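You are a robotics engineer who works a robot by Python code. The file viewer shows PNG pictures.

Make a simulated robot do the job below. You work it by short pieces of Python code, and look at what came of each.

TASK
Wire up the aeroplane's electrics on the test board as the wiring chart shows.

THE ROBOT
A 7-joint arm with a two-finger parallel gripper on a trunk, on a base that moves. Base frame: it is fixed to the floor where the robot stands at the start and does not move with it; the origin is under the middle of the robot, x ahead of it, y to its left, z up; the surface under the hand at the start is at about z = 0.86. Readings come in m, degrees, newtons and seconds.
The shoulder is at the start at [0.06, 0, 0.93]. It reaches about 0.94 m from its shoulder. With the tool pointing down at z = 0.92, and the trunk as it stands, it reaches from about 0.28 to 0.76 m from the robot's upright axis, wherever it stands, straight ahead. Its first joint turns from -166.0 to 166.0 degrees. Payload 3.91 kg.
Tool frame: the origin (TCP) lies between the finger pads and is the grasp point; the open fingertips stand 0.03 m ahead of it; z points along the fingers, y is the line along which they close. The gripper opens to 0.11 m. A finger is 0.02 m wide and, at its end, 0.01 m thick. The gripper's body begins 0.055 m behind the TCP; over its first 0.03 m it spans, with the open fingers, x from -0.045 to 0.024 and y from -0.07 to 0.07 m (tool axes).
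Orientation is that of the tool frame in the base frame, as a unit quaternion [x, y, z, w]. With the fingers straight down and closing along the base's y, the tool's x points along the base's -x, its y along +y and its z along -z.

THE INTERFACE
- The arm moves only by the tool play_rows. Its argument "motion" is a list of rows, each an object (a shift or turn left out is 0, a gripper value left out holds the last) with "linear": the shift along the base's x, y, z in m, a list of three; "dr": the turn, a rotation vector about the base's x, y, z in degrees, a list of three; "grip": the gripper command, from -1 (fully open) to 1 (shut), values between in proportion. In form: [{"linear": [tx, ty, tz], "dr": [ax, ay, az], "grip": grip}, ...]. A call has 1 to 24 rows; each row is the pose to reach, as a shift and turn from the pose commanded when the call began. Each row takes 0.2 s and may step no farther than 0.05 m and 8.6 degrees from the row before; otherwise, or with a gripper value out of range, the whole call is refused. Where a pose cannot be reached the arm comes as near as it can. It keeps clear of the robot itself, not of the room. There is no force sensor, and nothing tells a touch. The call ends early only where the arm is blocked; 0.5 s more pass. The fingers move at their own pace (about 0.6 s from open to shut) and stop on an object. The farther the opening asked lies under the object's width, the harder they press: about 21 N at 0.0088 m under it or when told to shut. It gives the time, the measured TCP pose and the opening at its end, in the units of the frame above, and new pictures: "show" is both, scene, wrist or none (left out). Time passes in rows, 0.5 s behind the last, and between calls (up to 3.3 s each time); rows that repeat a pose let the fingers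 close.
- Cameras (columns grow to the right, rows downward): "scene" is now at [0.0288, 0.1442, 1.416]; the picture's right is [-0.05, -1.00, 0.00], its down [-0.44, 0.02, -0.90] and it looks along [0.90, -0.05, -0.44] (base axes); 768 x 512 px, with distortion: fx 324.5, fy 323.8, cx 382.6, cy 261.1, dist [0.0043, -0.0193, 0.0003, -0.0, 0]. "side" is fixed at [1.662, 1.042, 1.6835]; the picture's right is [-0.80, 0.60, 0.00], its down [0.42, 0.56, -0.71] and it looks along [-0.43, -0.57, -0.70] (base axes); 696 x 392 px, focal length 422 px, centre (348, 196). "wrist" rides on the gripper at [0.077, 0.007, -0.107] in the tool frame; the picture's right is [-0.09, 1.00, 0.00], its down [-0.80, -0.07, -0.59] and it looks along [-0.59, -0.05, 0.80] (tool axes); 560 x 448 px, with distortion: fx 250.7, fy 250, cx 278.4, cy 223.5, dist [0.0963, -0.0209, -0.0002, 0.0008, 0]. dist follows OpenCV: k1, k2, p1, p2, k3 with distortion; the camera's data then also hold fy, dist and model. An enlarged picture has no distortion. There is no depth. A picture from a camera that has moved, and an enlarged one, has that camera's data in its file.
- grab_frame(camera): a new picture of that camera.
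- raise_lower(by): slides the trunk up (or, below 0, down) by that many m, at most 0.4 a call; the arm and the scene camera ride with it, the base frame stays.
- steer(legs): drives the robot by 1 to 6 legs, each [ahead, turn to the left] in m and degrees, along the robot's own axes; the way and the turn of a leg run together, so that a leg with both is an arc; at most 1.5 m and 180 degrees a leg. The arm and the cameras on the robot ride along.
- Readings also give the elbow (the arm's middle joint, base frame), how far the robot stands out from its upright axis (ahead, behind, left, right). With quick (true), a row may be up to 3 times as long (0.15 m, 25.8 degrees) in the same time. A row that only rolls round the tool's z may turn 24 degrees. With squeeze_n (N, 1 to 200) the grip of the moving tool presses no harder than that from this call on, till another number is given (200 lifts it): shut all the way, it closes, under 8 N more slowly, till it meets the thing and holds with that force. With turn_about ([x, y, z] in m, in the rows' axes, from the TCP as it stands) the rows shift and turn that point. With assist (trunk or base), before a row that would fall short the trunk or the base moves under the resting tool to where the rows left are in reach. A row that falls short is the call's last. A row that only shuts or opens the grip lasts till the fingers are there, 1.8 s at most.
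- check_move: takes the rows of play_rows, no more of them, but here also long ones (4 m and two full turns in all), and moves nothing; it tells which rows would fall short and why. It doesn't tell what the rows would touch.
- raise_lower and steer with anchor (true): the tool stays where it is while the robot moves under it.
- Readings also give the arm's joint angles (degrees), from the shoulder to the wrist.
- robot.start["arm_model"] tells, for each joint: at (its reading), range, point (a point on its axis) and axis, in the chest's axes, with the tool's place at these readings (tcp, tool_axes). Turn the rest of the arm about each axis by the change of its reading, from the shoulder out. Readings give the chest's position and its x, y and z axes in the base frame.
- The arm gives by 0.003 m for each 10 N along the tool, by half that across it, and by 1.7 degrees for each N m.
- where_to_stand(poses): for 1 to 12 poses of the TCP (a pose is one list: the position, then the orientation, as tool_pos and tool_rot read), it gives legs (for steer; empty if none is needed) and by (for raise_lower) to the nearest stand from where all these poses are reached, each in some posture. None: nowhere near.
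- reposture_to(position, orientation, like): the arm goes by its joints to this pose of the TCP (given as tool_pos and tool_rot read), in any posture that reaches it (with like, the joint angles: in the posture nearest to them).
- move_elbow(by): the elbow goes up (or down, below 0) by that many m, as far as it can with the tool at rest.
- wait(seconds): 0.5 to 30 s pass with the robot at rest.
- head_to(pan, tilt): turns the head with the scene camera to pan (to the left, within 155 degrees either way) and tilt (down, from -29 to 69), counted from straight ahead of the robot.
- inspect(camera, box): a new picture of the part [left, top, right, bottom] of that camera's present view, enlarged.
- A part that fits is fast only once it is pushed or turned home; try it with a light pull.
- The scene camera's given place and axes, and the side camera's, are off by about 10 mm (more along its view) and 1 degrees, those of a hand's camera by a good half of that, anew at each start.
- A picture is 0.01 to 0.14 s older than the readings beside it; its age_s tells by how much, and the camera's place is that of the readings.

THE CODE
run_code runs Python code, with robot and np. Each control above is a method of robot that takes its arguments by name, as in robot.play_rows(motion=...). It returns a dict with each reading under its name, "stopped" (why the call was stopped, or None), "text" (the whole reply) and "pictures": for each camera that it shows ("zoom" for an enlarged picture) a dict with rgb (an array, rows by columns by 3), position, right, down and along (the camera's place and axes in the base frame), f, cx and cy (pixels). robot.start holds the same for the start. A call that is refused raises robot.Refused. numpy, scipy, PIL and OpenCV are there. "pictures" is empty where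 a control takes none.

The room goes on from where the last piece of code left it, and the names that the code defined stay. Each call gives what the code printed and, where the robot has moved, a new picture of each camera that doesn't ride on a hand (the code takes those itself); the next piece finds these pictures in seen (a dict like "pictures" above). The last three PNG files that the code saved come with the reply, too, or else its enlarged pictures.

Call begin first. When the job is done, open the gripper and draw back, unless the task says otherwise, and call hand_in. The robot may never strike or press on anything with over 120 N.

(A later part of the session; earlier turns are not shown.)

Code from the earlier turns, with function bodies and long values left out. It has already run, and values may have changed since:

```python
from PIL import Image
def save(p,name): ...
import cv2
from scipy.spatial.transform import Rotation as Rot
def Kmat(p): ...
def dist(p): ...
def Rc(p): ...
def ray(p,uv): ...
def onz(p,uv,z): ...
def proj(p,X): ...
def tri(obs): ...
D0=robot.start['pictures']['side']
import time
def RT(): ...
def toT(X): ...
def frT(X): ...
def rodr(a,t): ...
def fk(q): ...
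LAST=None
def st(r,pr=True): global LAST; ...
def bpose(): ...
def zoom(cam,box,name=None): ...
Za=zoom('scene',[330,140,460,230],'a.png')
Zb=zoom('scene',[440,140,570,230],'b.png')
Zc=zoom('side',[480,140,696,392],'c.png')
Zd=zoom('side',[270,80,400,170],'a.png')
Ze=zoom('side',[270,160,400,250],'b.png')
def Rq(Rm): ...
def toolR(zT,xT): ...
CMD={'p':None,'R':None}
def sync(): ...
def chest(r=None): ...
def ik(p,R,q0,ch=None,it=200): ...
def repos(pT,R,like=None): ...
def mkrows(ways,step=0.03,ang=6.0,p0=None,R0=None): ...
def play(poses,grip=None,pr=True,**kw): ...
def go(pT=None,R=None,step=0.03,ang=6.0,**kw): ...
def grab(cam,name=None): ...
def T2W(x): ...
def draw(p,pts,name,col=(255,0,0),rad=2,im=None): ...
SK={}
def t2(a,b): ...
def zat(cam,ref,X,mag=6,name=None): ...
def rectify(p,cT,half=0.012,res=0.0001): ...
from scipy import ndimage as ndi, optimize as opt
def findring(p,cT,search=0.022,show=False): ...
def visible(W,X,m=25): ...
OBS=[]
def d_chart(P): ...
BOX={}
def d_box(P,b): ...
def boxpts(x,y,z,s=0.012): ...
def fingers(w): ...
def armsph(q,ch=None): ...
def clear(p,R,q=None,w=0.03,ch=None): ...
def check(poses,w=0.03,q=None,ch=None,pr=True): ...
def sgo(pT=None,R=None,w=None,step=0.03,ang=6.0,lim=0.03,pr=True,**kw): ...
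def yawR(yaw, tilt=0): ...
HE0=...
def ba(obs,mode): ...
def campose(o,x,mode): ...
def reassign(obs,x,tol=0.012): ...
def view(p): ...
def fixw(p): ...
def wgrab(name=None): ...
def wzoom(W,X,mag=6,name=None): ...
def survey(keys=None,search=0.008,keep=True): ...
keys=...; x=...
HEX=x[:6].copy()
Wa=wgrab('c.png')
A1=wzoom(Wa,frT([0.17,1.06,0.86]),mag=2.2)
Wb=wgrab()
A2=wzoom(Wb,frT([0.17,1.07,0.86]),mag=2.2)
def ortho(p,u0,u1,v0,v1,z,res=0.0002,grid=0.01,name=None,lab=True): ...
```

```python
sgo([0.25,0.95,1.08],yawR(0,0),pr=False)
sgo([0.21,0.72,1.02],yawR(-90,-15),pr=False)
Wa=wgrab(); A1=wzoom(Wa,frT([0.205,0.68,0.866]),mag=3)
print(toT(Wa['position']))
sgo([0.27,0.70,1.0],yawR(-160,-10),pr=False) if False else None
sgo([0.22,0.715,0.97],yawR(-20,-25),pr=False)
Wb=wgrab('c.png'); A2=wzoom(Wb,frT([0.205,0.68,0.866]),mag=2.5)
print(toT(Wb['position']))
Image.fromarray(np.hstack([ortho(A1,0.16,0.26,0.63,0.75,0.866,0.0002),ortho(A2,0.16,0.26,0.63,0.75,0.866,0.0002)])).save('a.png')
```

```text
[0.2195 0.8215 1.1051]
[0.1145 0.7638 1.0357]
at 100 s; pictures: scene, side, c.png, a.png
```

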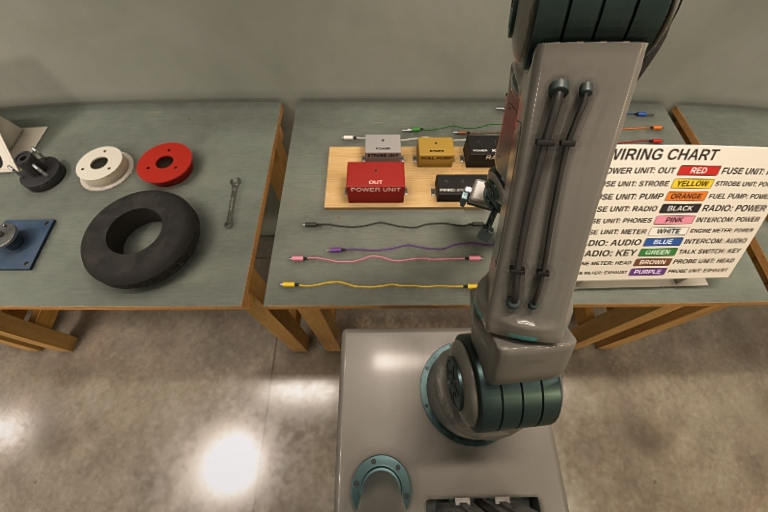

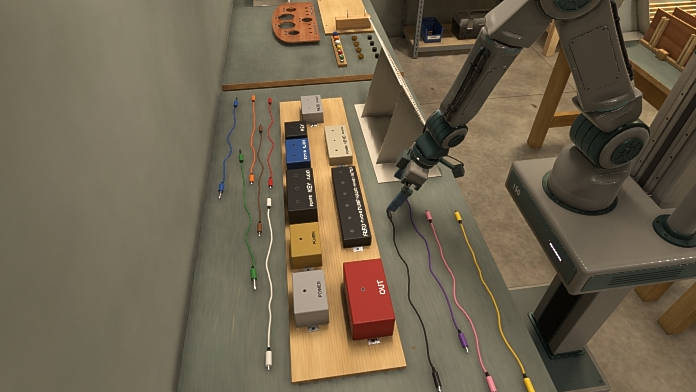

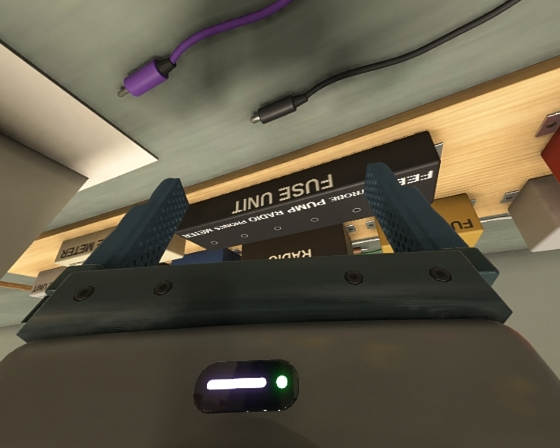

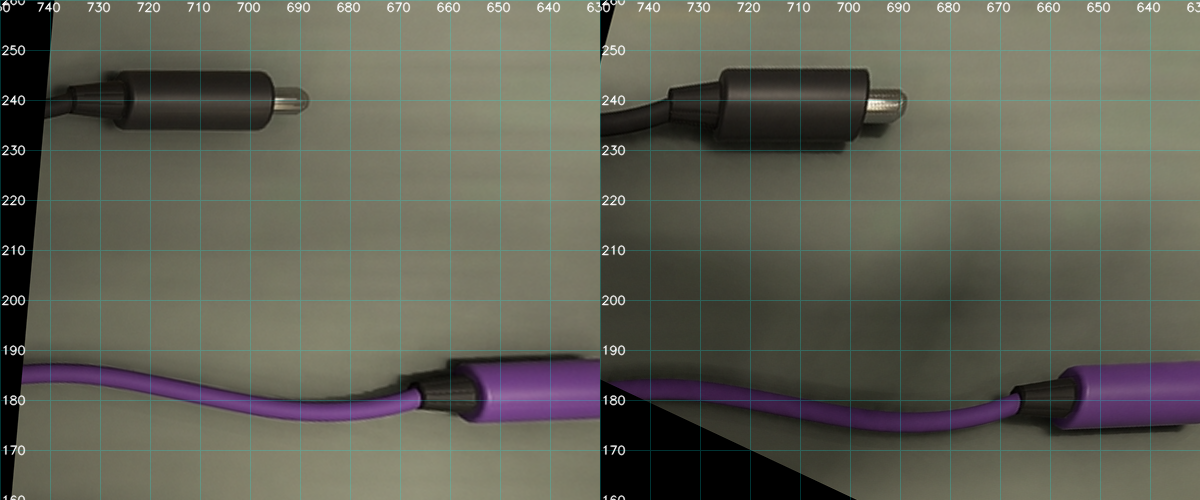

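```python
ZAX=0.865
COL=dict(purple=(115,60,135),black=(45,42,38),pink=(225,130,140),yellow=(220,175,40),red=(190,35,30),orange=(225,110,35),blue=(45,85,165),green=(55,125,55),brown=(125,72,42),white=(225,215,195))
PIN=dict(purple=0.013,brown=0.013,blue=0.029,green=0.029)
def colscore(im,col):
    f=im.astype(np.float32);c=np.array(COL[col],np.float32);L=f.mean(2)
    if col=='black': return np.clip((0.62*np.median(L)-L)/8+0.5,0,1)
    if col=='white': return np.clip((L-1.25*np.median(L))/15+0.5,0,1)*np.clip((0.3-(f.max(2)-f.min(2))/(L+1))/0.05,0,1)
    ch=f/(f.sum(2,keepdims=True)+15)-1/3;ch-=ch.mean(2,keepdims=True);bg=np.median(ch.reshape(-1,3),0);cc=c/(c.sum()+15);cc-=cc.mean()
    a=ch-bg;b=cc-bg;t=a@b/(b@b);perp=np.linalg.norm(a-t[...,None]*b,axis=2)/np.linalg.norm(b)
    return np.clip((t-0.3)/0.25,0,1)*np.clip((0.55*np.maximum(t,0.5)-perp)/0.1,0,1)
def findplug(p,col,uv,head,z=None,half=0.04,name=None,dh=60):
    z=ZAX if z is None else z;res=0.0002
    im=ortho(p,uv[0]-half,uv[0]+half,uv[1]-half,uv[1]+half,z,res,0);s=colscore(im,col).astype(np.float32)
    s2=cv2.resize(s,None,fx=0.5,fy=0.5,interpolation=cv2.INTER_AREA);Y,X=np.mgrid[-55:56,-55:56]*0.0004;best=(-1e9,)
    def tpl(a,b): 
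        sg=lambda x:1/(1+np.exp(np.clip(x/0.0003,-30,30)))
        ins=sg(np.abs(a)-0.015)*sg(np.abs(b)-0.006);out=sg(np.abs(a)-0.019)*sg(np.abs(b)-0.009);return 2*ins-out
    for h in np.arange(head-dh,head+dh+1,6.):
        c,sn=np.cos(np.radians(h)),np.sin(np.radians(h));k=tpl(-Y*c-X*sn,Y*sn-X*c).astype(np.float32)
        r=cv2.filter2D(s2,-1,k,borderType=cv2.BORDER_CONSTANT);i,j=np.unravel_index(r.argmax(),r.shape)
        if r[i,j]>best[0]: best=(r[i,j],uv[0]+half-(i+0.25)*0.0004,uv[1]+half-(j+0.25)*0.0004,h)
    U,V=np.meshgrid(uv[0]+half-np.arange(s.shape[0])*res,uv[1]+half-np.arange(s.shape[1])*res,indexing='ij')
    def f(x):
        c,sn=np.cos(np.radians(x[2])),np.sin(np.radians(x[2]));du=U-x[0]/1000;dv=V-x[1]/1000;return -(tpl(du*c+dv*sn,-du*sn+dv*c)*s).sum()/9000
    x0=np.array([best[1]*1000,best[2]*1000,best[3]]);o=opt.minimize(f,x0,method='Nelder-Mead',options=dict(initial_simplex=[x0,x0+[.7,0,0],x0+[0,.7,0],x0+[0,0,3]],xatol=0.03,fatol=1e-4))
    u,v,h=o.x[0]/1000,o.x[1]/1000,o.x[2];c,sn=np.cos(np.radians(h)),np.sin(np.radians(h))
    im=ortho(p,uv[0]-half,uv[0]+half,uv[1]-half,uv[1]+half,z,res,0.01)
    px=lambda a,b:(int(round((uv[1]+half-(v+a*sn+b*c))/res)),int(round((uv[0]+half-(u+a*c-b*sn))/res)))
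    cv2.polylines(im,[np.array([px(.015,.006),px(.015,-.006),px(-.015,-.006),px(-.015,.006)])],True,(255,255,0),1);cv2.circle(im,px(0.015+PIN.get(col,0.008),0),3,(255,0,0),1)
    if name: Image.fromarray(im).save(name)
    print('  plug',col,round(u,4),round(v,4),'head',round(h,1),'fit',round(-o.fun,2))
    return dict(c=np.array([u,v,z]),h=h,fit=-o.fun,im=im,col=col)
sgo([0.23,0.76,1.02],yawR(-60,-10),pr=False)
sgo([0.182,0.68,0.99],yawR(-90,-5),pr=False)
W=wgrab(); Z=wzoom(W,frT([0.182,0.64,ZAX]),mag=3)
PL=findplug(Z,'purple',(0.182,0.64),-90,name='a.png')
def camfit(obs):
    # obs: (picture, uv, socket key); gives a correction in the camera's own axes
    def res(x):
        r=[]
        for p,uv,k in obs: r+=list((proj(camfix(p,x),frT(SK[k] if isinstance(k,str) else k))-np.array(uv))/p['f']*1000)
        return np.r_[r,x[:3]/0.012*0.5,x[3:]/0.02*0.5]
    s=opt.least_squares(res,np.zeros(6),x_scale=0.01);print('cam fit',s.x[:3],np.degrees(s.x[3:]),'rms mrad',np.sqrt(np.mean(s.fun[:-6]**2)));return s.x
def camfix(p,x):
    p=dict(p);R=Rc(p);p['position']=np.array(p['position'])+R@x[:3];R=R@Rot.from_rotvec(x[3:]).as_matrix();p['right'],p['down'],p['along']=R.T;return p
XD=camfit([(Zc,(178,232),'OUT'),(Zc,(87,234),'strobe'),(Ze,(199,343),'pump'),(Ze,(422,309),'fFEED'),(Ze,(411,252),'fSTROBE'),(Ze,(401,198),'fPUMP'),(Ze,(391,147),'fRADIO'),(Ze,(382,99),'fPHONES'),(Ze,(373,53),'fMETER'),(Ze,(186,181),'rPOWER'),(Ze,(182,123),'rKEY'),(Ze,(177,69),'rAUDIO'),(Zd,(171,328),'iPOWER'),(Zd,(167,283),'iAUDIO')])
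for k,uv,z in [('ePOWER',(355,306),0.9075),('eHEAD',(346,262),0.9075),('eEXH',(338,221),0.9075),('tKEY',(162,210),0.915),('pHEAD',(234,122),0.915),('pEXH',(230,87),0.915)]:
    SK[k]=toT(onz(camfix(Zd,XD),uv,z));print(k,SK[k])
```

```text
plug purple 0.1818 0.6408 head -87.8 fit 0.87
cam fit [-0.0014  0.0004 -0.0048] [ 0.3287 -0.1458  0.273 ] rms mrad 0.20246813260934496
ePOWER [0.3501 0.472  0.9075]
eHEAD [0.3502 0.4217 0.9075]
eEXH [0.35   0.3722 0.9075]
tKEY [0.4748 0.3502 0.915 ]
pHEAD [0.4146 0.2427 0.915 ]
pEXH [0.4138 0.1923 0.915 ]
at 104 s; pictures: scene, side, a.png
```

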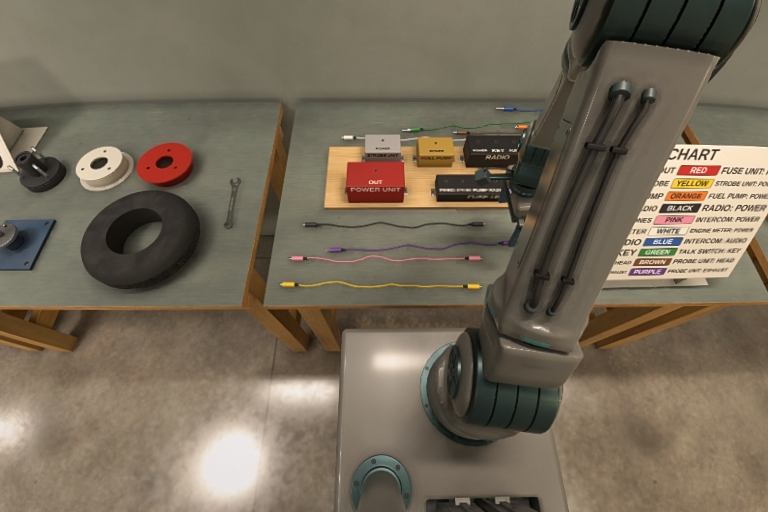

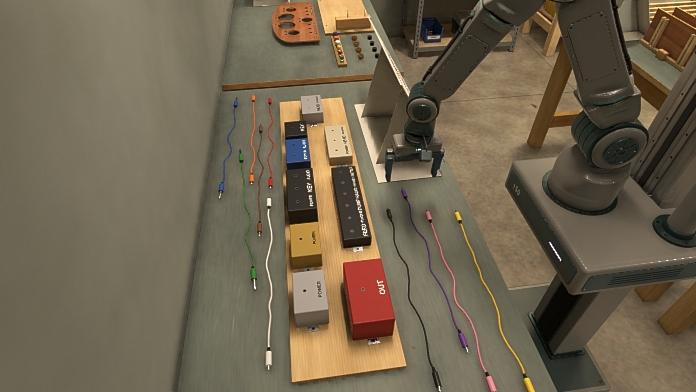

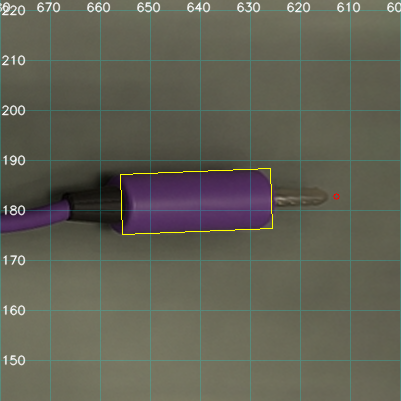

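```python
for n,Zp,z,cs in [('probe',Zd,0.915,[(198,69),(284,65),(298,142),(205,146)]),('talk',Zd,0.915,[(127,182),(223,176),(228,226),(131,235)]),('intercom',Zd,0.9225,[(132,257),(230,252),(242,352),(136,361)]),('engine',Zd,0.9075,[(301,200),(393,195),(425,330),(325,337)]),('radio',Ze,0.9275,[(135,43),(245,36),(272,208),(143,221)]),('fuse',Ze,0.9077,[(333,34),(440,26),(506,345),(386,357)]),('pump',Zc,0.9234,[(63,131),(108,127),(113,168),(65,172)]),('strobe',Zc,0.933,[(67,206),(116,202),(123,258),(70,265)]),('power',Zc,0.9427,[(146,190),(206,184),(226,276),(161,283)])]:
    P=np.array([toT(onz(camfix(Zp,XD),c,z)) for c in cs]);BOX[n]=np.array([P[:,0].min(),P[:,0].max(),P[:,1].min(),P[:,1].max(),z]);print(n,BOX[n])
DF=camfix(D0,XD)
for uv in [(280,102),(341,97),(406,366),(292,381)]: print('board',toT(onz(DF,uv,0.872)))
for uv in [(377,182),(441,175),(355,105)]: print('chart base',toT(onz(DF,uv,0.862)))
for uv in [(222,88),(172,391),(556,391),(456,180)]: print('table',toT(onz(DF,uv,0.859)))
BOX['board']=np.array([0.285,0.51,0.10,1.11,0.872])
A=45.
def gw(w): return 1-2*w/0.11
def pickpose(PL,a=A,back=0.021,gap=0.0007,zs=None):
    R=yawR(PL['h'],-(90-a));d=np.array([np.cos(np.radians(PL['h'])),np.sin(np.radians(PL['h'])),0])
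    zs=PL['c'][2]-0.006 if zs is None else zs
    corner=PL['c']+d*(0.015-back);corner[2]=zs+gap
    return toT(frT(corner)-R@np.array([0.01,0,0.03])),R
TABLE=0.859
pT,R=pickpose(PL);print(pT)
sgo(pT+[0,0.02,0.07],R,grip=gw(0.03))
sgo(pT+[0,0,0.012],R)
W=wgrab('a.png');zat('side',D0,frT(PL['c']),name='b.png')
```

```text
probe [0.3688 0.4387 0.1618 0.2775 0.915 ]
talk [0.4282 0.4984 0.311  0.3774 0.915 ]
intercom [0.4304 0.4996 0.4138 0.5279 0.9225]
engine [0.3063 0.3741 0.3422 0.5049 0.9075]
radio [0.4287 0.5026 0.5629 0.7205 0.9275]
fuse [0.3041 0.3769 0.5497 0.8246 0.9077]
pump [0.4319 0.5028 0.7617 0.8462 0.9234]
strobe [0.4342 0.5028 0.9113 1.0039 0.933 ]
power [0.306  0.3916 0.9075 1.0538 0.9427]
board [0.5115 0.12   0.872 ]
board [0.2909 0.1197 0.872 ]
board [0.2954 1.1213 0.872 ]
board [0.5174 1.118  0.872 ]
chart base [0.2468 0.5786 0.862 ]
chart base [0.0549 0.5766 0.862 ]
chart base [0.2463 0.1645 0.862 ]
table [ 0.7287 -0.0347  0.859 ]
table [0.7461 1.0982 0.859 ]
table [0.0226 1.2042 0.859 ]
table [0.0168 0.6011 0.859 ]
[0.181 0.661 0.888]
t 105.9 stop None T [0.1803 0.6815 0.9581] w 0.0296 q [-46.8, 56.0, -54.3, 132.8, -13.9, 11.2, 108.4] base [-0.2483  0.8271] -0.6 chest z 1.1615 elb [0.0643 1.0433 1.3542]
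t 107.0 stop None T [0.1803 0.661  0.8996] w 0.0296 q [-41.3, 65.3, -49.4, 130.2, -10.7, 4.2, 109.9] base [-0.2483  0.8271] -0.6 chest z 1.1616 elb [0.1025 1.0421 1.2978]
at 107 s; pictures: scene, side, a.png, b.png
```

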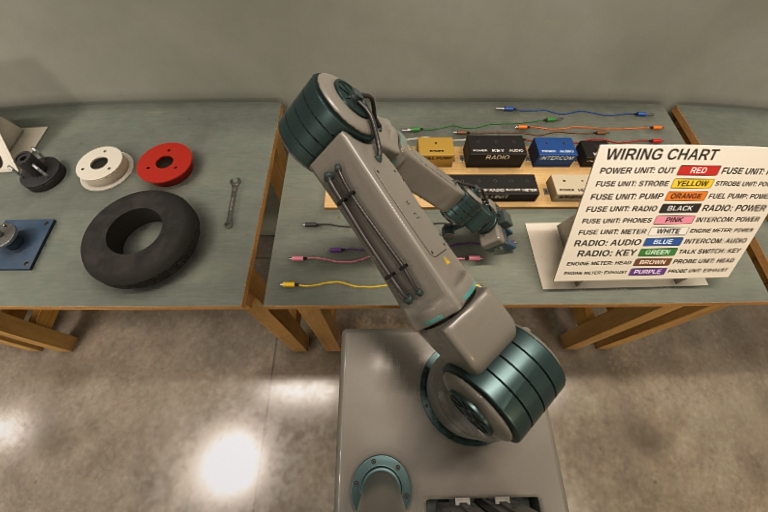

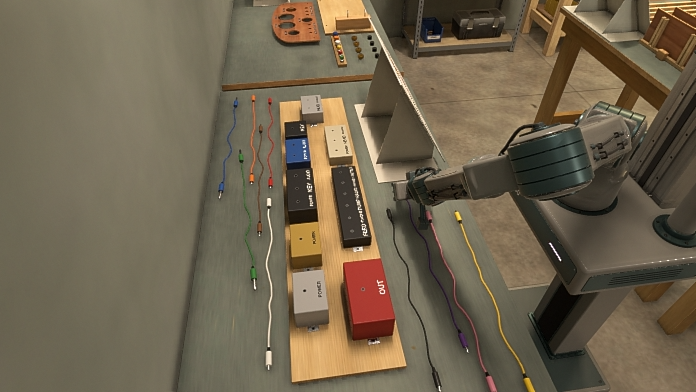

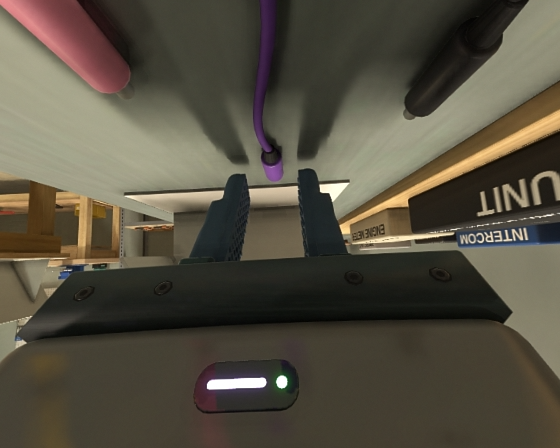

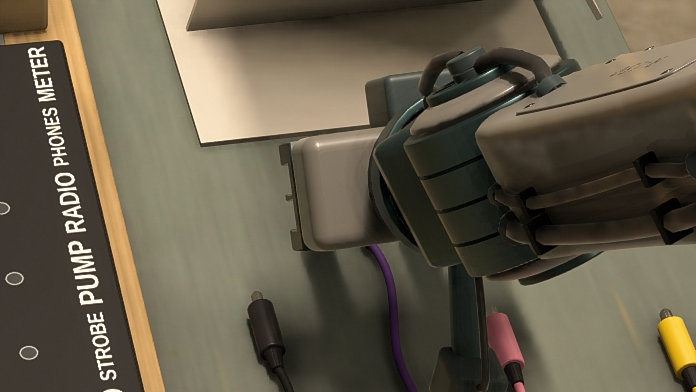

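```python
CHV=(0.155,0.59)
ims=[]
for dz in [0.004,0.0015,0]:
    go(pT+[0,0,dz],R,step=0.004)
    W=wgrab();Z=wzoom(W,T2W([0.006,0,0.026]),mag=6)
    im=draw(Z,np.array([Z['tool'][0]+Z['tool'][1]@np.array(x) for x in [[0.01,0.0148,0.03],[0.01,-0.0148,0.03],[0.01,0.0248,0.03],[0.01,-0.0248,0.03]]]),None)
    dd=np.array([0,-1,0]);draw(Z,frT([PL['c']+dd*t for t in (-0.015,-0.025)]),None,(0,255,0),2,im);ims.append(im)
Image.fromarray(np.hstack(ims)).save('a.png')
```

```text
t 107.7 stop None T [0.1794 0.6607 0.8917] w 0.0296 q [-41.1, 66.4, -48.8, 129.8, -10.1, 3.7, 110.2] base [-0.2483  0.8271] -0.6 chest z 1.1615 elb [0.1079 1.0408 1.2915]
t 108.2 stop None T [0.1809 0.6615 0.8894] w 0.0296 q [-41.0, 66.7, -48.6, 129.6, -10.0, 3.6, 110.2] base [-0.2483  0.8271] -0.6 chest z 1.1615 elb [0.1037 1.0387 1.2922]
t 108.8 stop None T [0.1806 0.6626 0.8893] w 0.0296 q [-41.0, 66.9, -48.5, 129.5, -9.9, 3.5, 110.3] base [-0.2483  0.8271] -0.6 chest z 1.1616 elb [0.1086 1.0385 1.288 ]
at 109 s; pictures: scene, side, a.png
```

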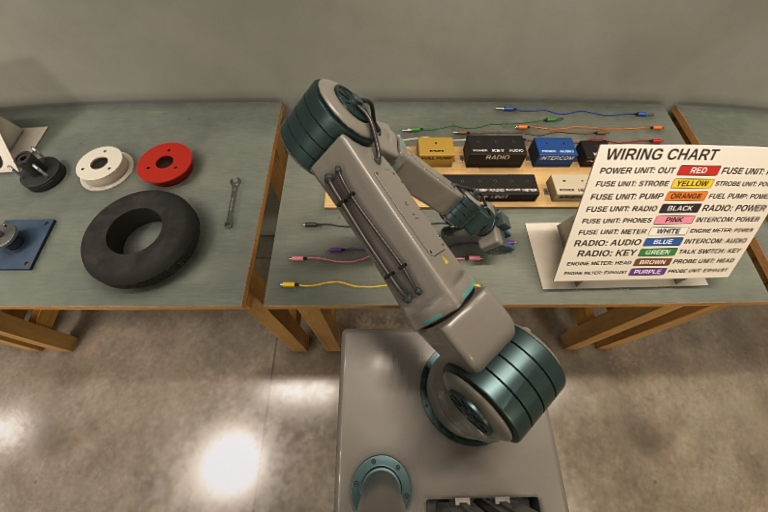

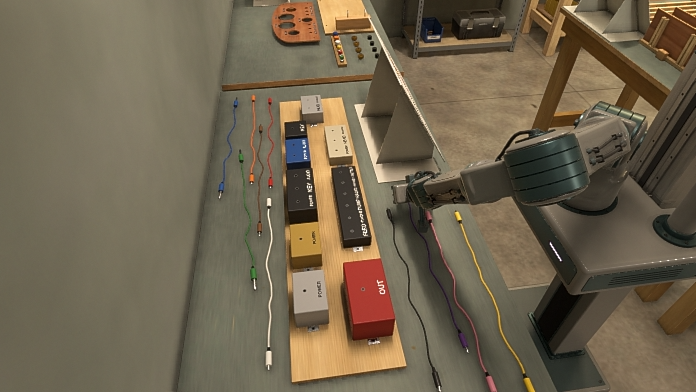

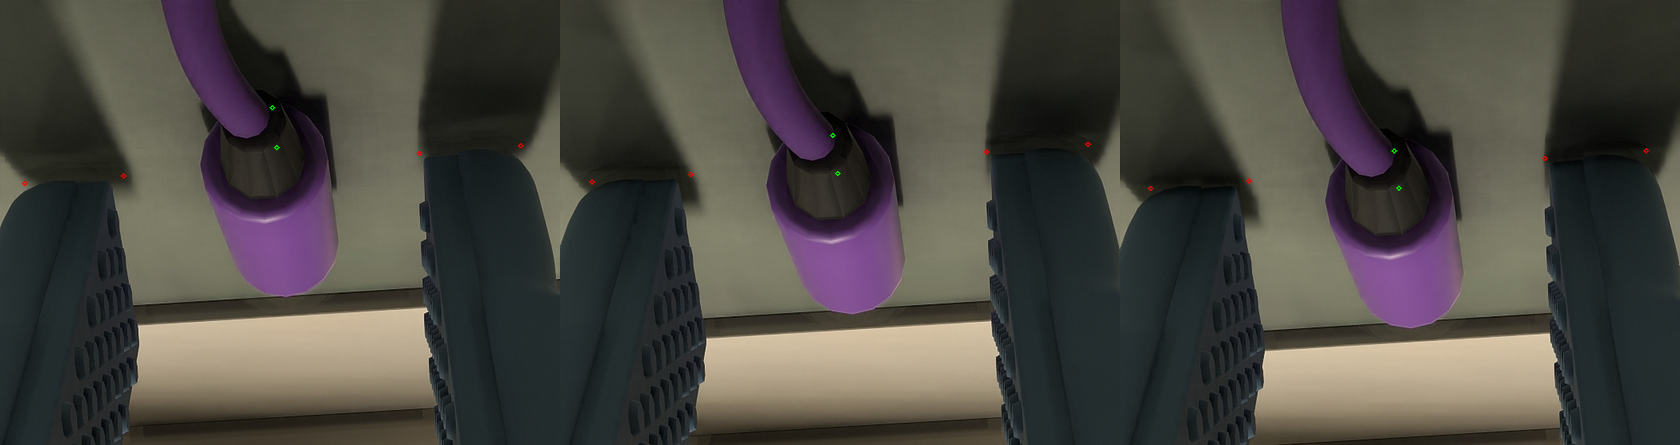

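```python
TABLE=0.860;ZAX=0.866
go(pT+[0,0,0.0014],R,step=0.004)
def hold(n=3,**kw): return play([(CMD['p'],CMD['R'])]*n,**kw)
hold(4,grip=1)
W=wgrab();c0=proj(W,W['tool'][0]+W['tool'][1]@np.array([0.003,0,0.028]));print(c0)
HB=[c0[0]-560/12,c0[1]-448/12,c0[0]+560/12,c0[1]+448/12];HB=[round(b) for b in HB];print(HB)
Z1=fixw(zoom('wrist',HB))
go(pT+[0,0.01,0.05],R,step=0.012)
Z2=fixw(zoom('wrist',HB))
sgo(pT+[0.02,0.06,0.16],R,step=0.02)
Z3=fixw(zoom('wrist',HB))
Image.fromarray(np.hstack([Z1['rgb'],Z2['rgb'],Z3['rgb']])).save('a.png')
```

```text
t 109.4 stop None T [0.1805 0.6614 0.8882] w 0.0296 q [-41.0, 66.7, -48.6, 129.6, -9.9, 3.6, 110.2] base [-0.2483  0.8271] -0.6 chest z 1.1615 elb [0.1064 1.0391 1.29  ]
t 110.6 stop None T [0.1805 0.6611 0.8882] w 0.0105 q [-40.9, 66.7, -48.6, 129.6, -9.9, 3.6, 110.1] base [-0.2483  0.8271] -0.6 chest z 1.1615 elb [0.1064 1.0391 1.29  ]
[273.3276 182.902 ]
[227, 146, 320, 220]
t 112.1 stop None T [0.1807 0.6702 0.9372] w 0.0105 q [-44.5, 59.3, -52.7, 132.1, -11.3, 8.2, 107.1] base [-0.2483  0.8271] -0.6 chest z 1.1615 elb [0.079  1.0405 1.3362]
t 114.0 stop None T [0.2004 0.7202 1.0475] w 0.011 q [-56.8, 43.0, -62.2, 129.5, -17.1, 28.1, 105.2] base [-0.2483  0.8271] -0.6 chest z 1.1614 elb [-0.0067  1.0365  1.4248]
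at 114 s; pictures: scene, side, a.png
```

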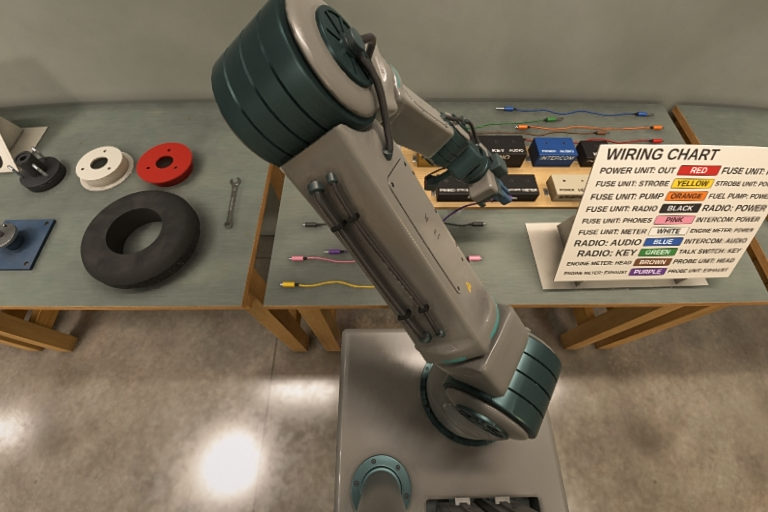

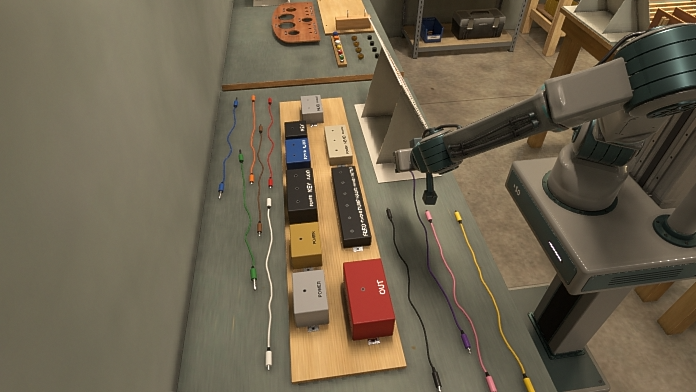

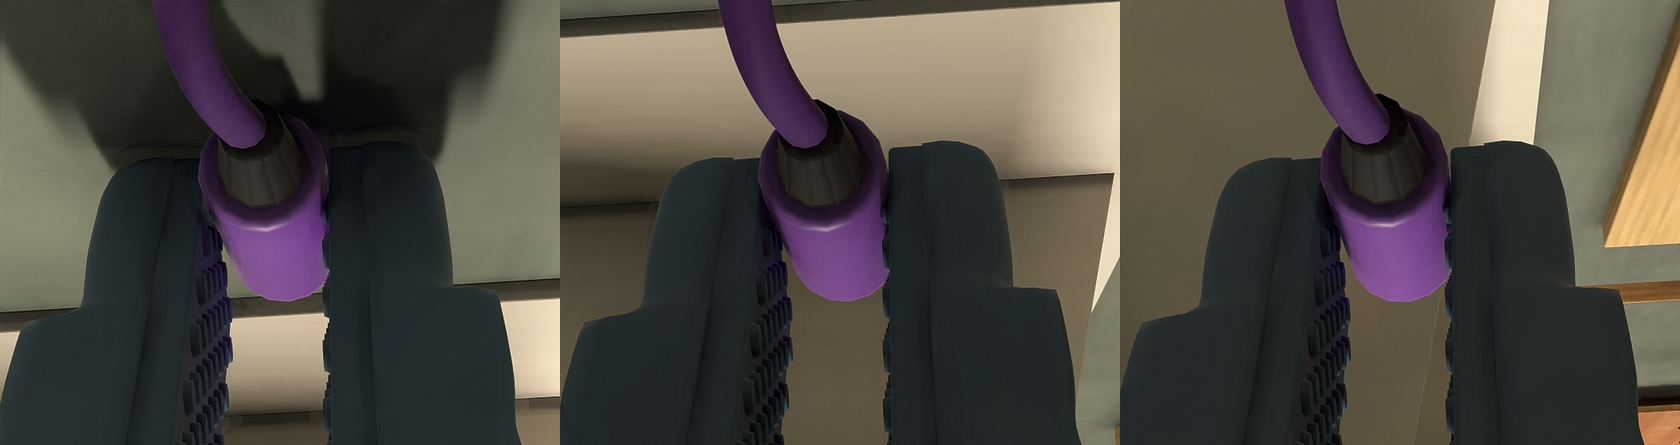

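```python
def rollz(R,deg): return R@Rot.from_euler('z',deg,degrees=True).as_matrix()
robot.wait(seconds=5);Z1=fixw(zoom('wrist',HB))
sgo([0.23,0.80,1.10],rollz(R,-90))
Z2=fixw(zoom('wrist',HB))
sgo([0.25,0.86,1.10],rollz(R,-180))
Z3=fixw(zoom('wrist',HB))
Image.fromarray(np.hstack([Z1['rgb'],Z2['rgb'],Z3['rgb']])).save('a.png')
W=wgrab('b.png')
S=grab('scene');zat('scene',S,T2W([0,0,0.03]),mag=3,name='c.png')
```

```text
t 123.7 stop None T [0.2298 0.8001 1.0993] w 0.011 q [-49.0, 27.5, -39.3, 119.8, -35.1, 52.4, 34.7] base [-0.2483  0.8271] -0.6 chest z 1.1614 elb [-0.0328  0.9632  1.4831]
t 127.7 stop None T [0.2503 0.8601 1.0987] w 0.011 q [-36.9, 27.8, -17.4, 112.2, -39.1, 63.6, -46.8] base [-0.2483  0.8271] -0.6 chest z 1.1614 elb [-0.0089  0.9405  1.4805]
at 128 s; pictures: scene, side, a.png, b.png, c.png
```

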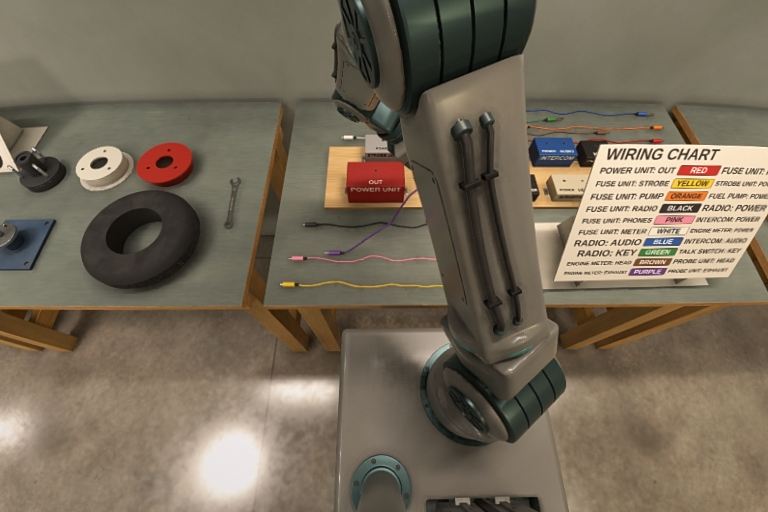

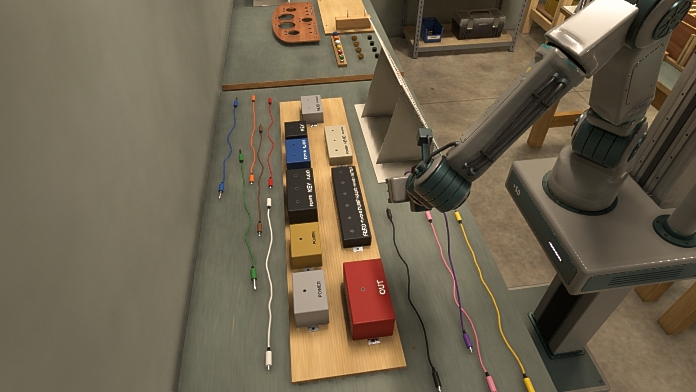

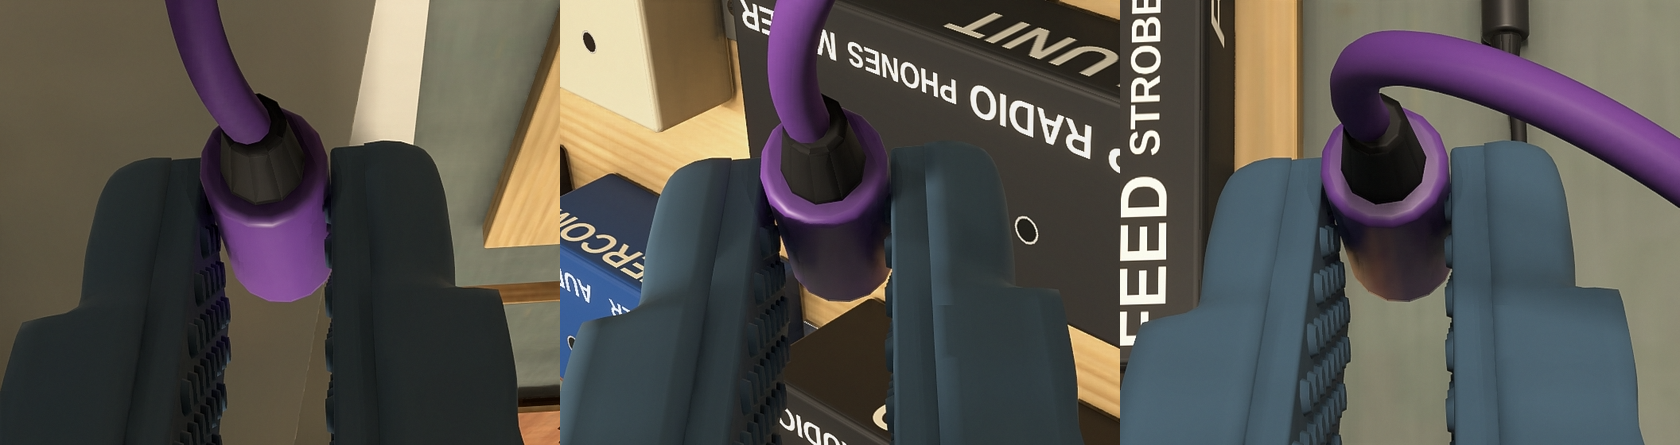

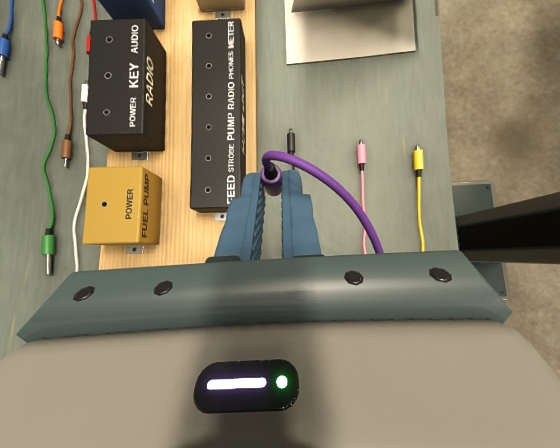

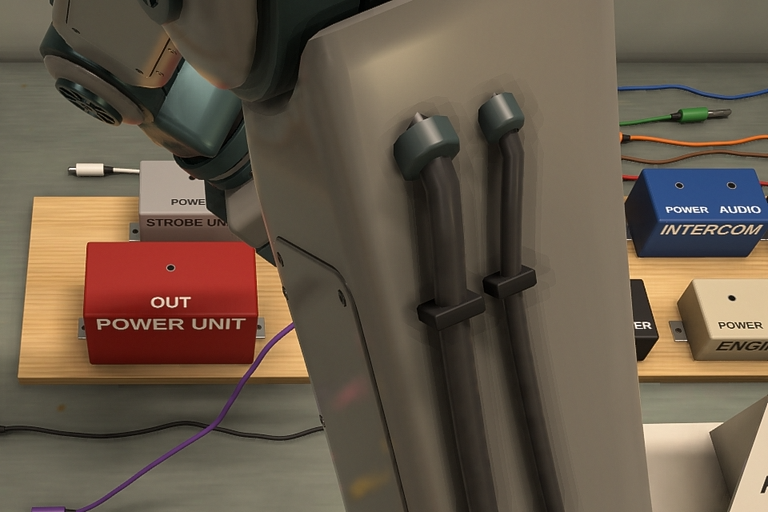

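```python
def intool(Z):
    p=dict(Z);p['position']=HE0[0]+HEX[:3];R=Rot.from_rotvec(HEX[3:]).as_matrix()@HE0[1];p['right'],p['down'],p['along']=R.T;return p
def plugframe(x,a=A):
    # x: n (mm, away from the hand), y, s (mm, toward the tip), pitch, yaw (deg); returns front-face centre, axis, n, y in tool axes
    sa,ca=np.sin(np.radians(a)),np.cos(np.radians(a));d=np.array([-sa,0,ca]);n=np.array([ca,0,sa]);y=np.array([0,1.,0])
    c=np.array([0.01,0,0.03])-n*0.0052+d*0.006   # body centre
    c=c+(n*x[0]+y*x[1]+d*x[2])/1000;d2=d+n*np.tan(np.radians(x[3]))+y*np.tan(np.radians(x[4]));d2/=np.linalg.norm(d2)
    n2=n-d2*(n@d2);n2/=np.linalg.norm(n2);return c+d2*0.015,d2,n2,np.cross(d2,n2)
def circ(F,s,r,t0,t1,n=24):
    c,d,nn,y=F;t=np.radians(np.linspace(t0,t1,n))[:,None];return c+d*s+r*(nn*np.cos(t)+y*np.sin(t))
RB=0.0059
def overlay(Z,x,a=A,col='purple',sc=2):
    p=intool(Z);F=plugframe(x,a);im=cv2.resize(Z['rgb'],None,fx=sc,fy=sc,interpolation=cv2.INTER_CUBIC)
    im=(255*(im/255.)**0.7).astype(np.uint8)
    for P,c in [(circ(F,-0.029,RB,0,360,36),(0,255,0)),(circ(F,-0.001,RB,90,270,18),(0,255,0)),(circ(F,-0.030,0.004,0,360,24),(255,255,0)),(circ(F,-0.040,0.0026,0,360,16),(255,255,0)),((F[0]+F[1]*PIN.get(col,0.008))[None],(255,0,0))]:
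        for u in np.atleast_2d(proj(p,P)): cv2.circle(im,(int(round((u[0]+.5)*sc-.5)),int(round((u[1]+.5)*sc-.5))),2,c,-1)
    return im
im=overlay(Z1,np.zeros(5));im2=overlay(Z3,np.zeros(5))
Image.fromarray(np.hstack([im[100:720,250:850],im2[100:720,250:850]])).save('a.png')
print(intool(Z3)['position'])
```

```text
[ 0.076   0.0092 -0.1081]
at 128 s; pictures: a.png
```

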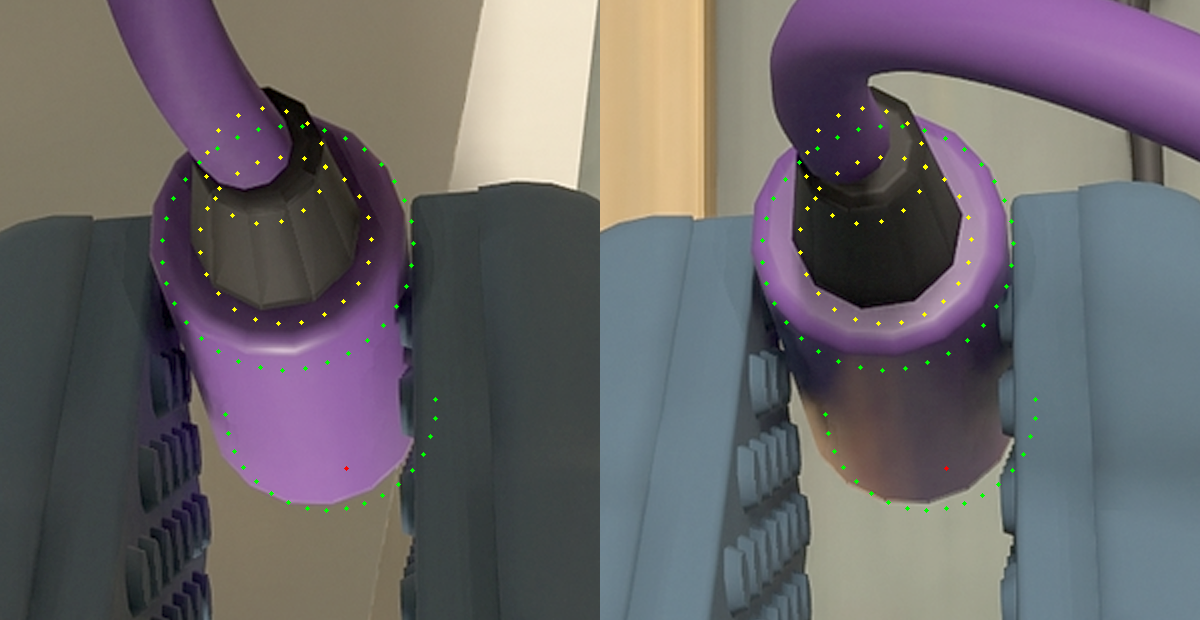

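```python
def pj(p,P):
    c=(P-p['position'])@Rc(p);return c[:,:2]/c[:,2:]*p['f']+[p['cx'],p['cy']]
CURV=[(-0.029,0.0059,-100,100,40,1.0),(-0.001,0.0059,125,235,30,1.5),(-0.030,0.004,80,280,30,0.8)]
XH0=np.array([0.4,-0.45,0,-0.5,0.])
def fithand(Z,a=A,x0=None,rng=1.6,free_y=False,pr=True):
    p=intool(Z);f=np.log(Z['rgb'].astype(np.float32)+12);f=cv2.GaussianBlur(f,(0,0),1.1)
    gx=cv2.Sobel(f,cv2.CV_32F,1,0)/8;gy=cv2.Sobel(f,cv2.CV_32F,0,1)/8
    a11=(gx*gx).sum(2);a12=(gx*gy).sum(2);a22=(gy*gy).sum(2)
    x0=XH0.copy() if x0 is None else np.array(x0,float)
    def parts(x):
        F=plugframe(x,a);o=[]
        for s,r,t0,t1,n,w in CURV:
            u=pj(p,circ(F,s,r,t0,t1,n));t=np.gradient(u,axis=0);t/=np.linalg.norm(t,axis=1)[:,None];nx,ny=t[:,1],-t[:,0];c=[u[:,1],u[:,0]]
            m=lambda A_:ndi.map_coordinates(A_,c,order=1,mode='nearest');A1,A2,A3=m(a11),m(a12),m(a22)
            e=np.sqrt(np.maximum(A1*nx*nx+2*A2*nx*ny+A3*ny*ny,0));tt=np.sqrt(np.maximum(A1*ny*ny-2*A2*nx*ny+A3*nx*nx,0));e=np.maximum(e-0.7*tt,0)
            o.append(np.mean(e/(e+0.06)))
        return np.array(o)
    wts=np.array([c[5] for c in CURV])
    def cost(x): return -parts(x)@wts+0.01*(((x-x0)/[1.5,0.15 if not free_y else 2,1.2,4,0.5 if not free_y else 3])**2).sum()
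    c=[]
    for dn in np.arange(-rng,rng+.01,0.25):
        for dp in np.arange(-3*rng,3*rng+.01,0.7):
            x=x0+[dn,0,0,dp,0];c.append((cost(x),x))
    c.sort(key=lambda t:t[0]);best=None
    for _,x in c[:3]:
        o=opt.minimize(cost,x,method='Nelder-Mead',options=dict(initial_simplex=np.vstack([x,x+np.diag([.15,.1,.6,.5,.3])]),xatol=0.01,fatol=1e-4))
        if best is None or o.fun<best.fun: best=o
    if pr: print('  hand fit',np.round(best.x,2),'edges',np.round(parts(best.x),2))
    return best.x
t0=time.time()
xs=[fithand(Z,free_y=True) for Z in (Z1,Z2,Z3)];print(time.time()-t0)
Image.fromarray(np.hstack([overlay(Z,x)[100:720,250:850] for Z,x in zip((Z1,Z3),(xs[0],xs[2]))])).save('a.png')
```

```text
hand fit [ 0.74 -0.64  0.61 -1.2  -0.69] edges [0.58 0.76 0.66]
  hand fit [ 0.68 -0.66  0.24 -0.79 -0.86] edges [0.53 0.85 0.83]
  hand fit [ 0.67 -0.64  0.05 -0.77 -1.09] edges [0.55 0.82 0.91]
2.720604658126831
at 128 s; pictures: a.png
```

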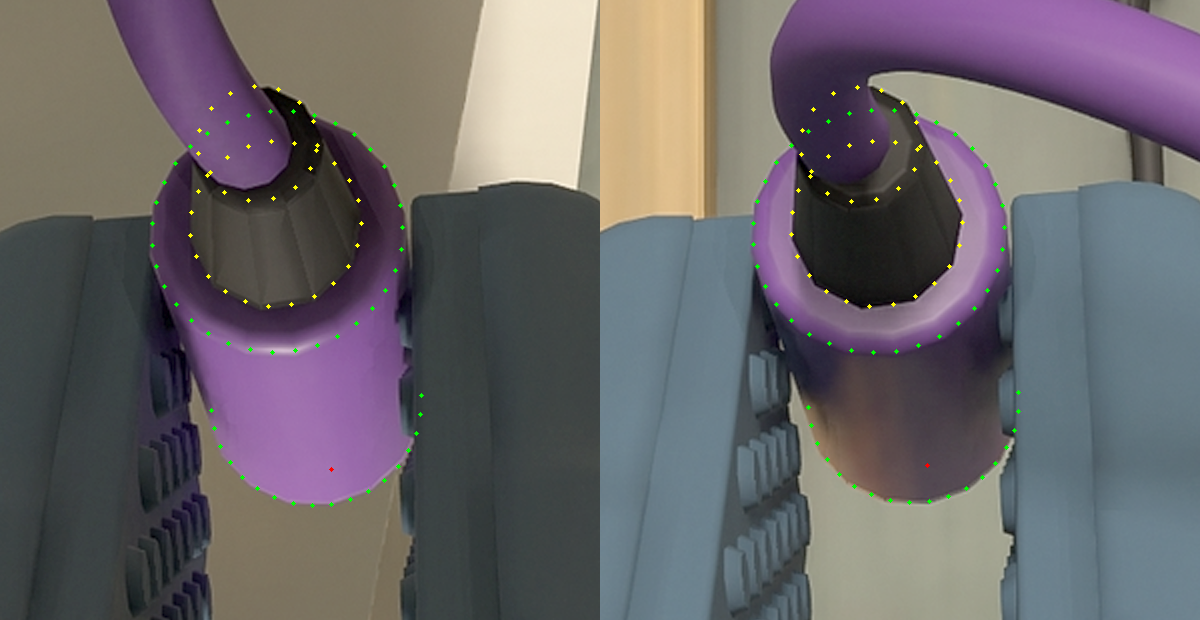

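```python
XH0=np.array([0.6,-0.65,0.2,-0.7,-0.9]);XH=xs[2]
def unsafe(ok,m,lim):
    return (not ok) or min(m['h_chart'],m['a_chart'],m['a_wall'],m['h_wall'])<lim or m['h_tab']<0.008 or m.get('h_box',1)<0.004 or m.get('a_box',1)<0.02
LOG=[]
def sgo(pT=None,R=None,w=None,step=0.03,ang=6.0,lim=0.025,pr=True,via=(),**kw):
    ways=[(frT(a),b) for a,b in via]+[(CMD['p'] if pT is None else frT(pT),CMD['R'] if R is None else R)]
    ps=mkrows(ways,step,ang);w=LAST['width'] if w is None else w
    ok,m,q=check(ps,w,pr=False)
    if not ok or min(m['h_chart'],m['h_wall'])<lim or m['h_tab']<0.008 or m.get('h_box',1)<0.004:
        print('REFUSED',ok,np.round(q),{k:round(float(v),3) for k,v in m.items()}); raise RuntimeError('unsafe')
    i=0
    while i<len(ps):
        for n in (24,12,6,3):
            ok,m,q=check(ps[i:i+n],w,pr=False)
            if ok and min(m['a_chart'],m['a_wall'])>{24:0.14,12:0.10,6:0.06,3:-1}[n]: break
        if unsafe(ok,m,lim): st(LAST);print('REFUSED at row',i,'of',len(ps),ok,np.round(q),{k:round(float(v),3) for k,v in m.items()}); raise RuntimeError('unsafe')
        q0=LAST['joint angles'];r=play(ps[i:i+n],pr=False,**kw);LOG.append((q0,ps[i:i+n],chest(),r['joint angles'],q));i+=n
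    if pr:
        st(r);m=clear(CMD['p'],CMD['R'],r['joint angles'],w);print('   clear',{k:round(float(v),3) for k,v in m.items() if v<0.08})
    return r
sgo([0.22,0.98,1.25],None,step=0.015)
sgo([0.22,0.98,1.36],None,step=0.015)
robot.wait(seconds=2);W=wgrab('a.png')
for l in LOG: print(np.round(l[4]),l[3])
```

```text
t 130.9 stop None T [0.2196 0.9791 1.2514] w 0.011 q [-46.0, 20.0, -11.5, 94.9, -32.9, 92.5, -51.3] base [-0.2483  0.8271] -0.6 chest z 1.1614 elb [-0.0611  0.9384  1.5041]
   clear {}
t 133.3 stop None T [0.2192 0.9813 1.3598] w 0.011 q [-45.4, 17.1, -11.1, 80.8, -35.2, 106.4, -61.0] base [-0.2483  0.8271] -0.6 chest z 1.1614 elb [-0.0756  0.9255  1.5154]
   clear {}
[-47.  20. -13.  95. -33.  92. -51.] [-46.0, 20.0, -11.5, 94.9, -32.9, 92.5, -51.3]
[-46.  17. -12.  81. -35. 106. -61.] [-45.4, 17.1, -11.1, 80.8, -35.2, 106.4, -61.0]
at 136 s; pictures: scene, side, a.png
```

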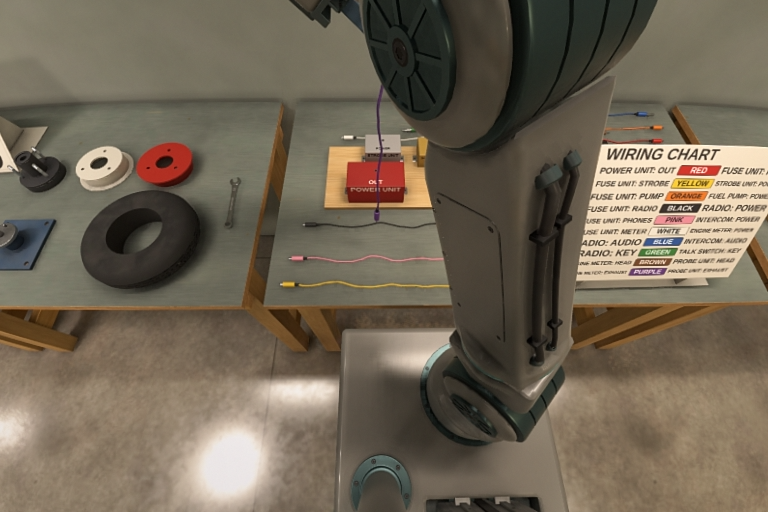

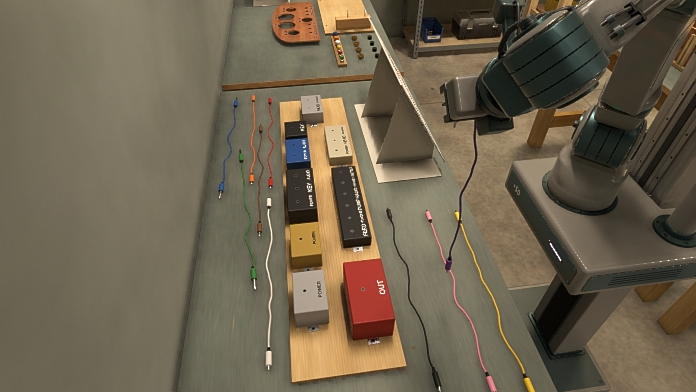

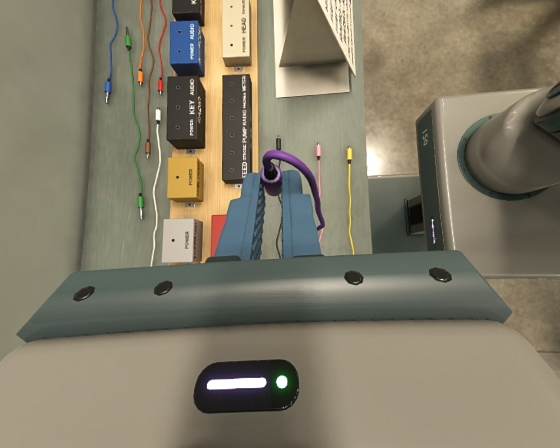

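```python
S=grab('scene');ob=[]
for k in ['OUT','strobe']:
    z=zat('scene',S,frT(SK[k]));d=findring(z,SK[k],0.025);print(k,d['c']-SK[k],d['score'],d['q'])
XS=camfit([(Za,(279,295),'OUT'),(Za,(314,174),'strobe'),(Za,(572,188),'pump'),(Za,(627,351),'fFEED'),(Zb,(84,351),'fSTROBE'),(Zb,(164,351),'fPUMP'),(Zb,(244,351),'fRADIO'),(Zb,(324,351),'fPHONES'),(Zb,(404,350),'fMETER'),(Zb,(155,182),'rPOWER'),(Zb,(240,182),'rKEY'),(Zb,(486,189),'iPOWER'),(Zb,(571,188),'iAUDIO'),(Zb,(586,350),'ePOWER')])
X=tri([(camfix(seen['scene'],XS),(377,224)),(camfix(seen['side'],XD),(447,272))]);print('hanging tip',toT(X[0]),X[1])
sgo([0.30,0.85,1.37],None,step=0.012)
sgo([0.365,0.72,1.37],None,step=0.012)
print(LAST['stands out'])
```

```text
OUT [0.0136 0.0114 0.    ] 3.3526859283447266 0.09526816755533218
strobe [-0.0126 -0.004   0.    ] 1.5148354768753052 0.6397252082824707
cam fit [-0.0005 -0.0115  0.0104] [-1.1646  0.6455  0.502 ] rms mrad 0.3487051374418732
hanging tip [0.1811 0.9787 0.9613] [0.0006, 0.0006]
t 139.7 stop None T [0.2984 0.85   1.3705] w 0.011 q [-33.4, 19.0, -19.0, 77.4, -37.8, 95.2, -77.4] base [-0.2483  0.8271] -0.6 chest z 1.1622 elb [-0.0426  0.9002  1.5103]
   clear {}
t 143.2 stop None T [0.3647 0.7195 1.3693] w 0.011 q [-17.9, 25.9, -21.8, 67.8, -35.8, 85.7, -91.8] base [-0.2483  0.8271] -0.6 chest z 1.1622 elb [0.0079 0.8723 1.4904]
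   clear {}
[0.663, 0.251, 0.258, 0.258]
at 143 s; pictures: scene, side, 288_zoom.png, 289_zoom.png
```

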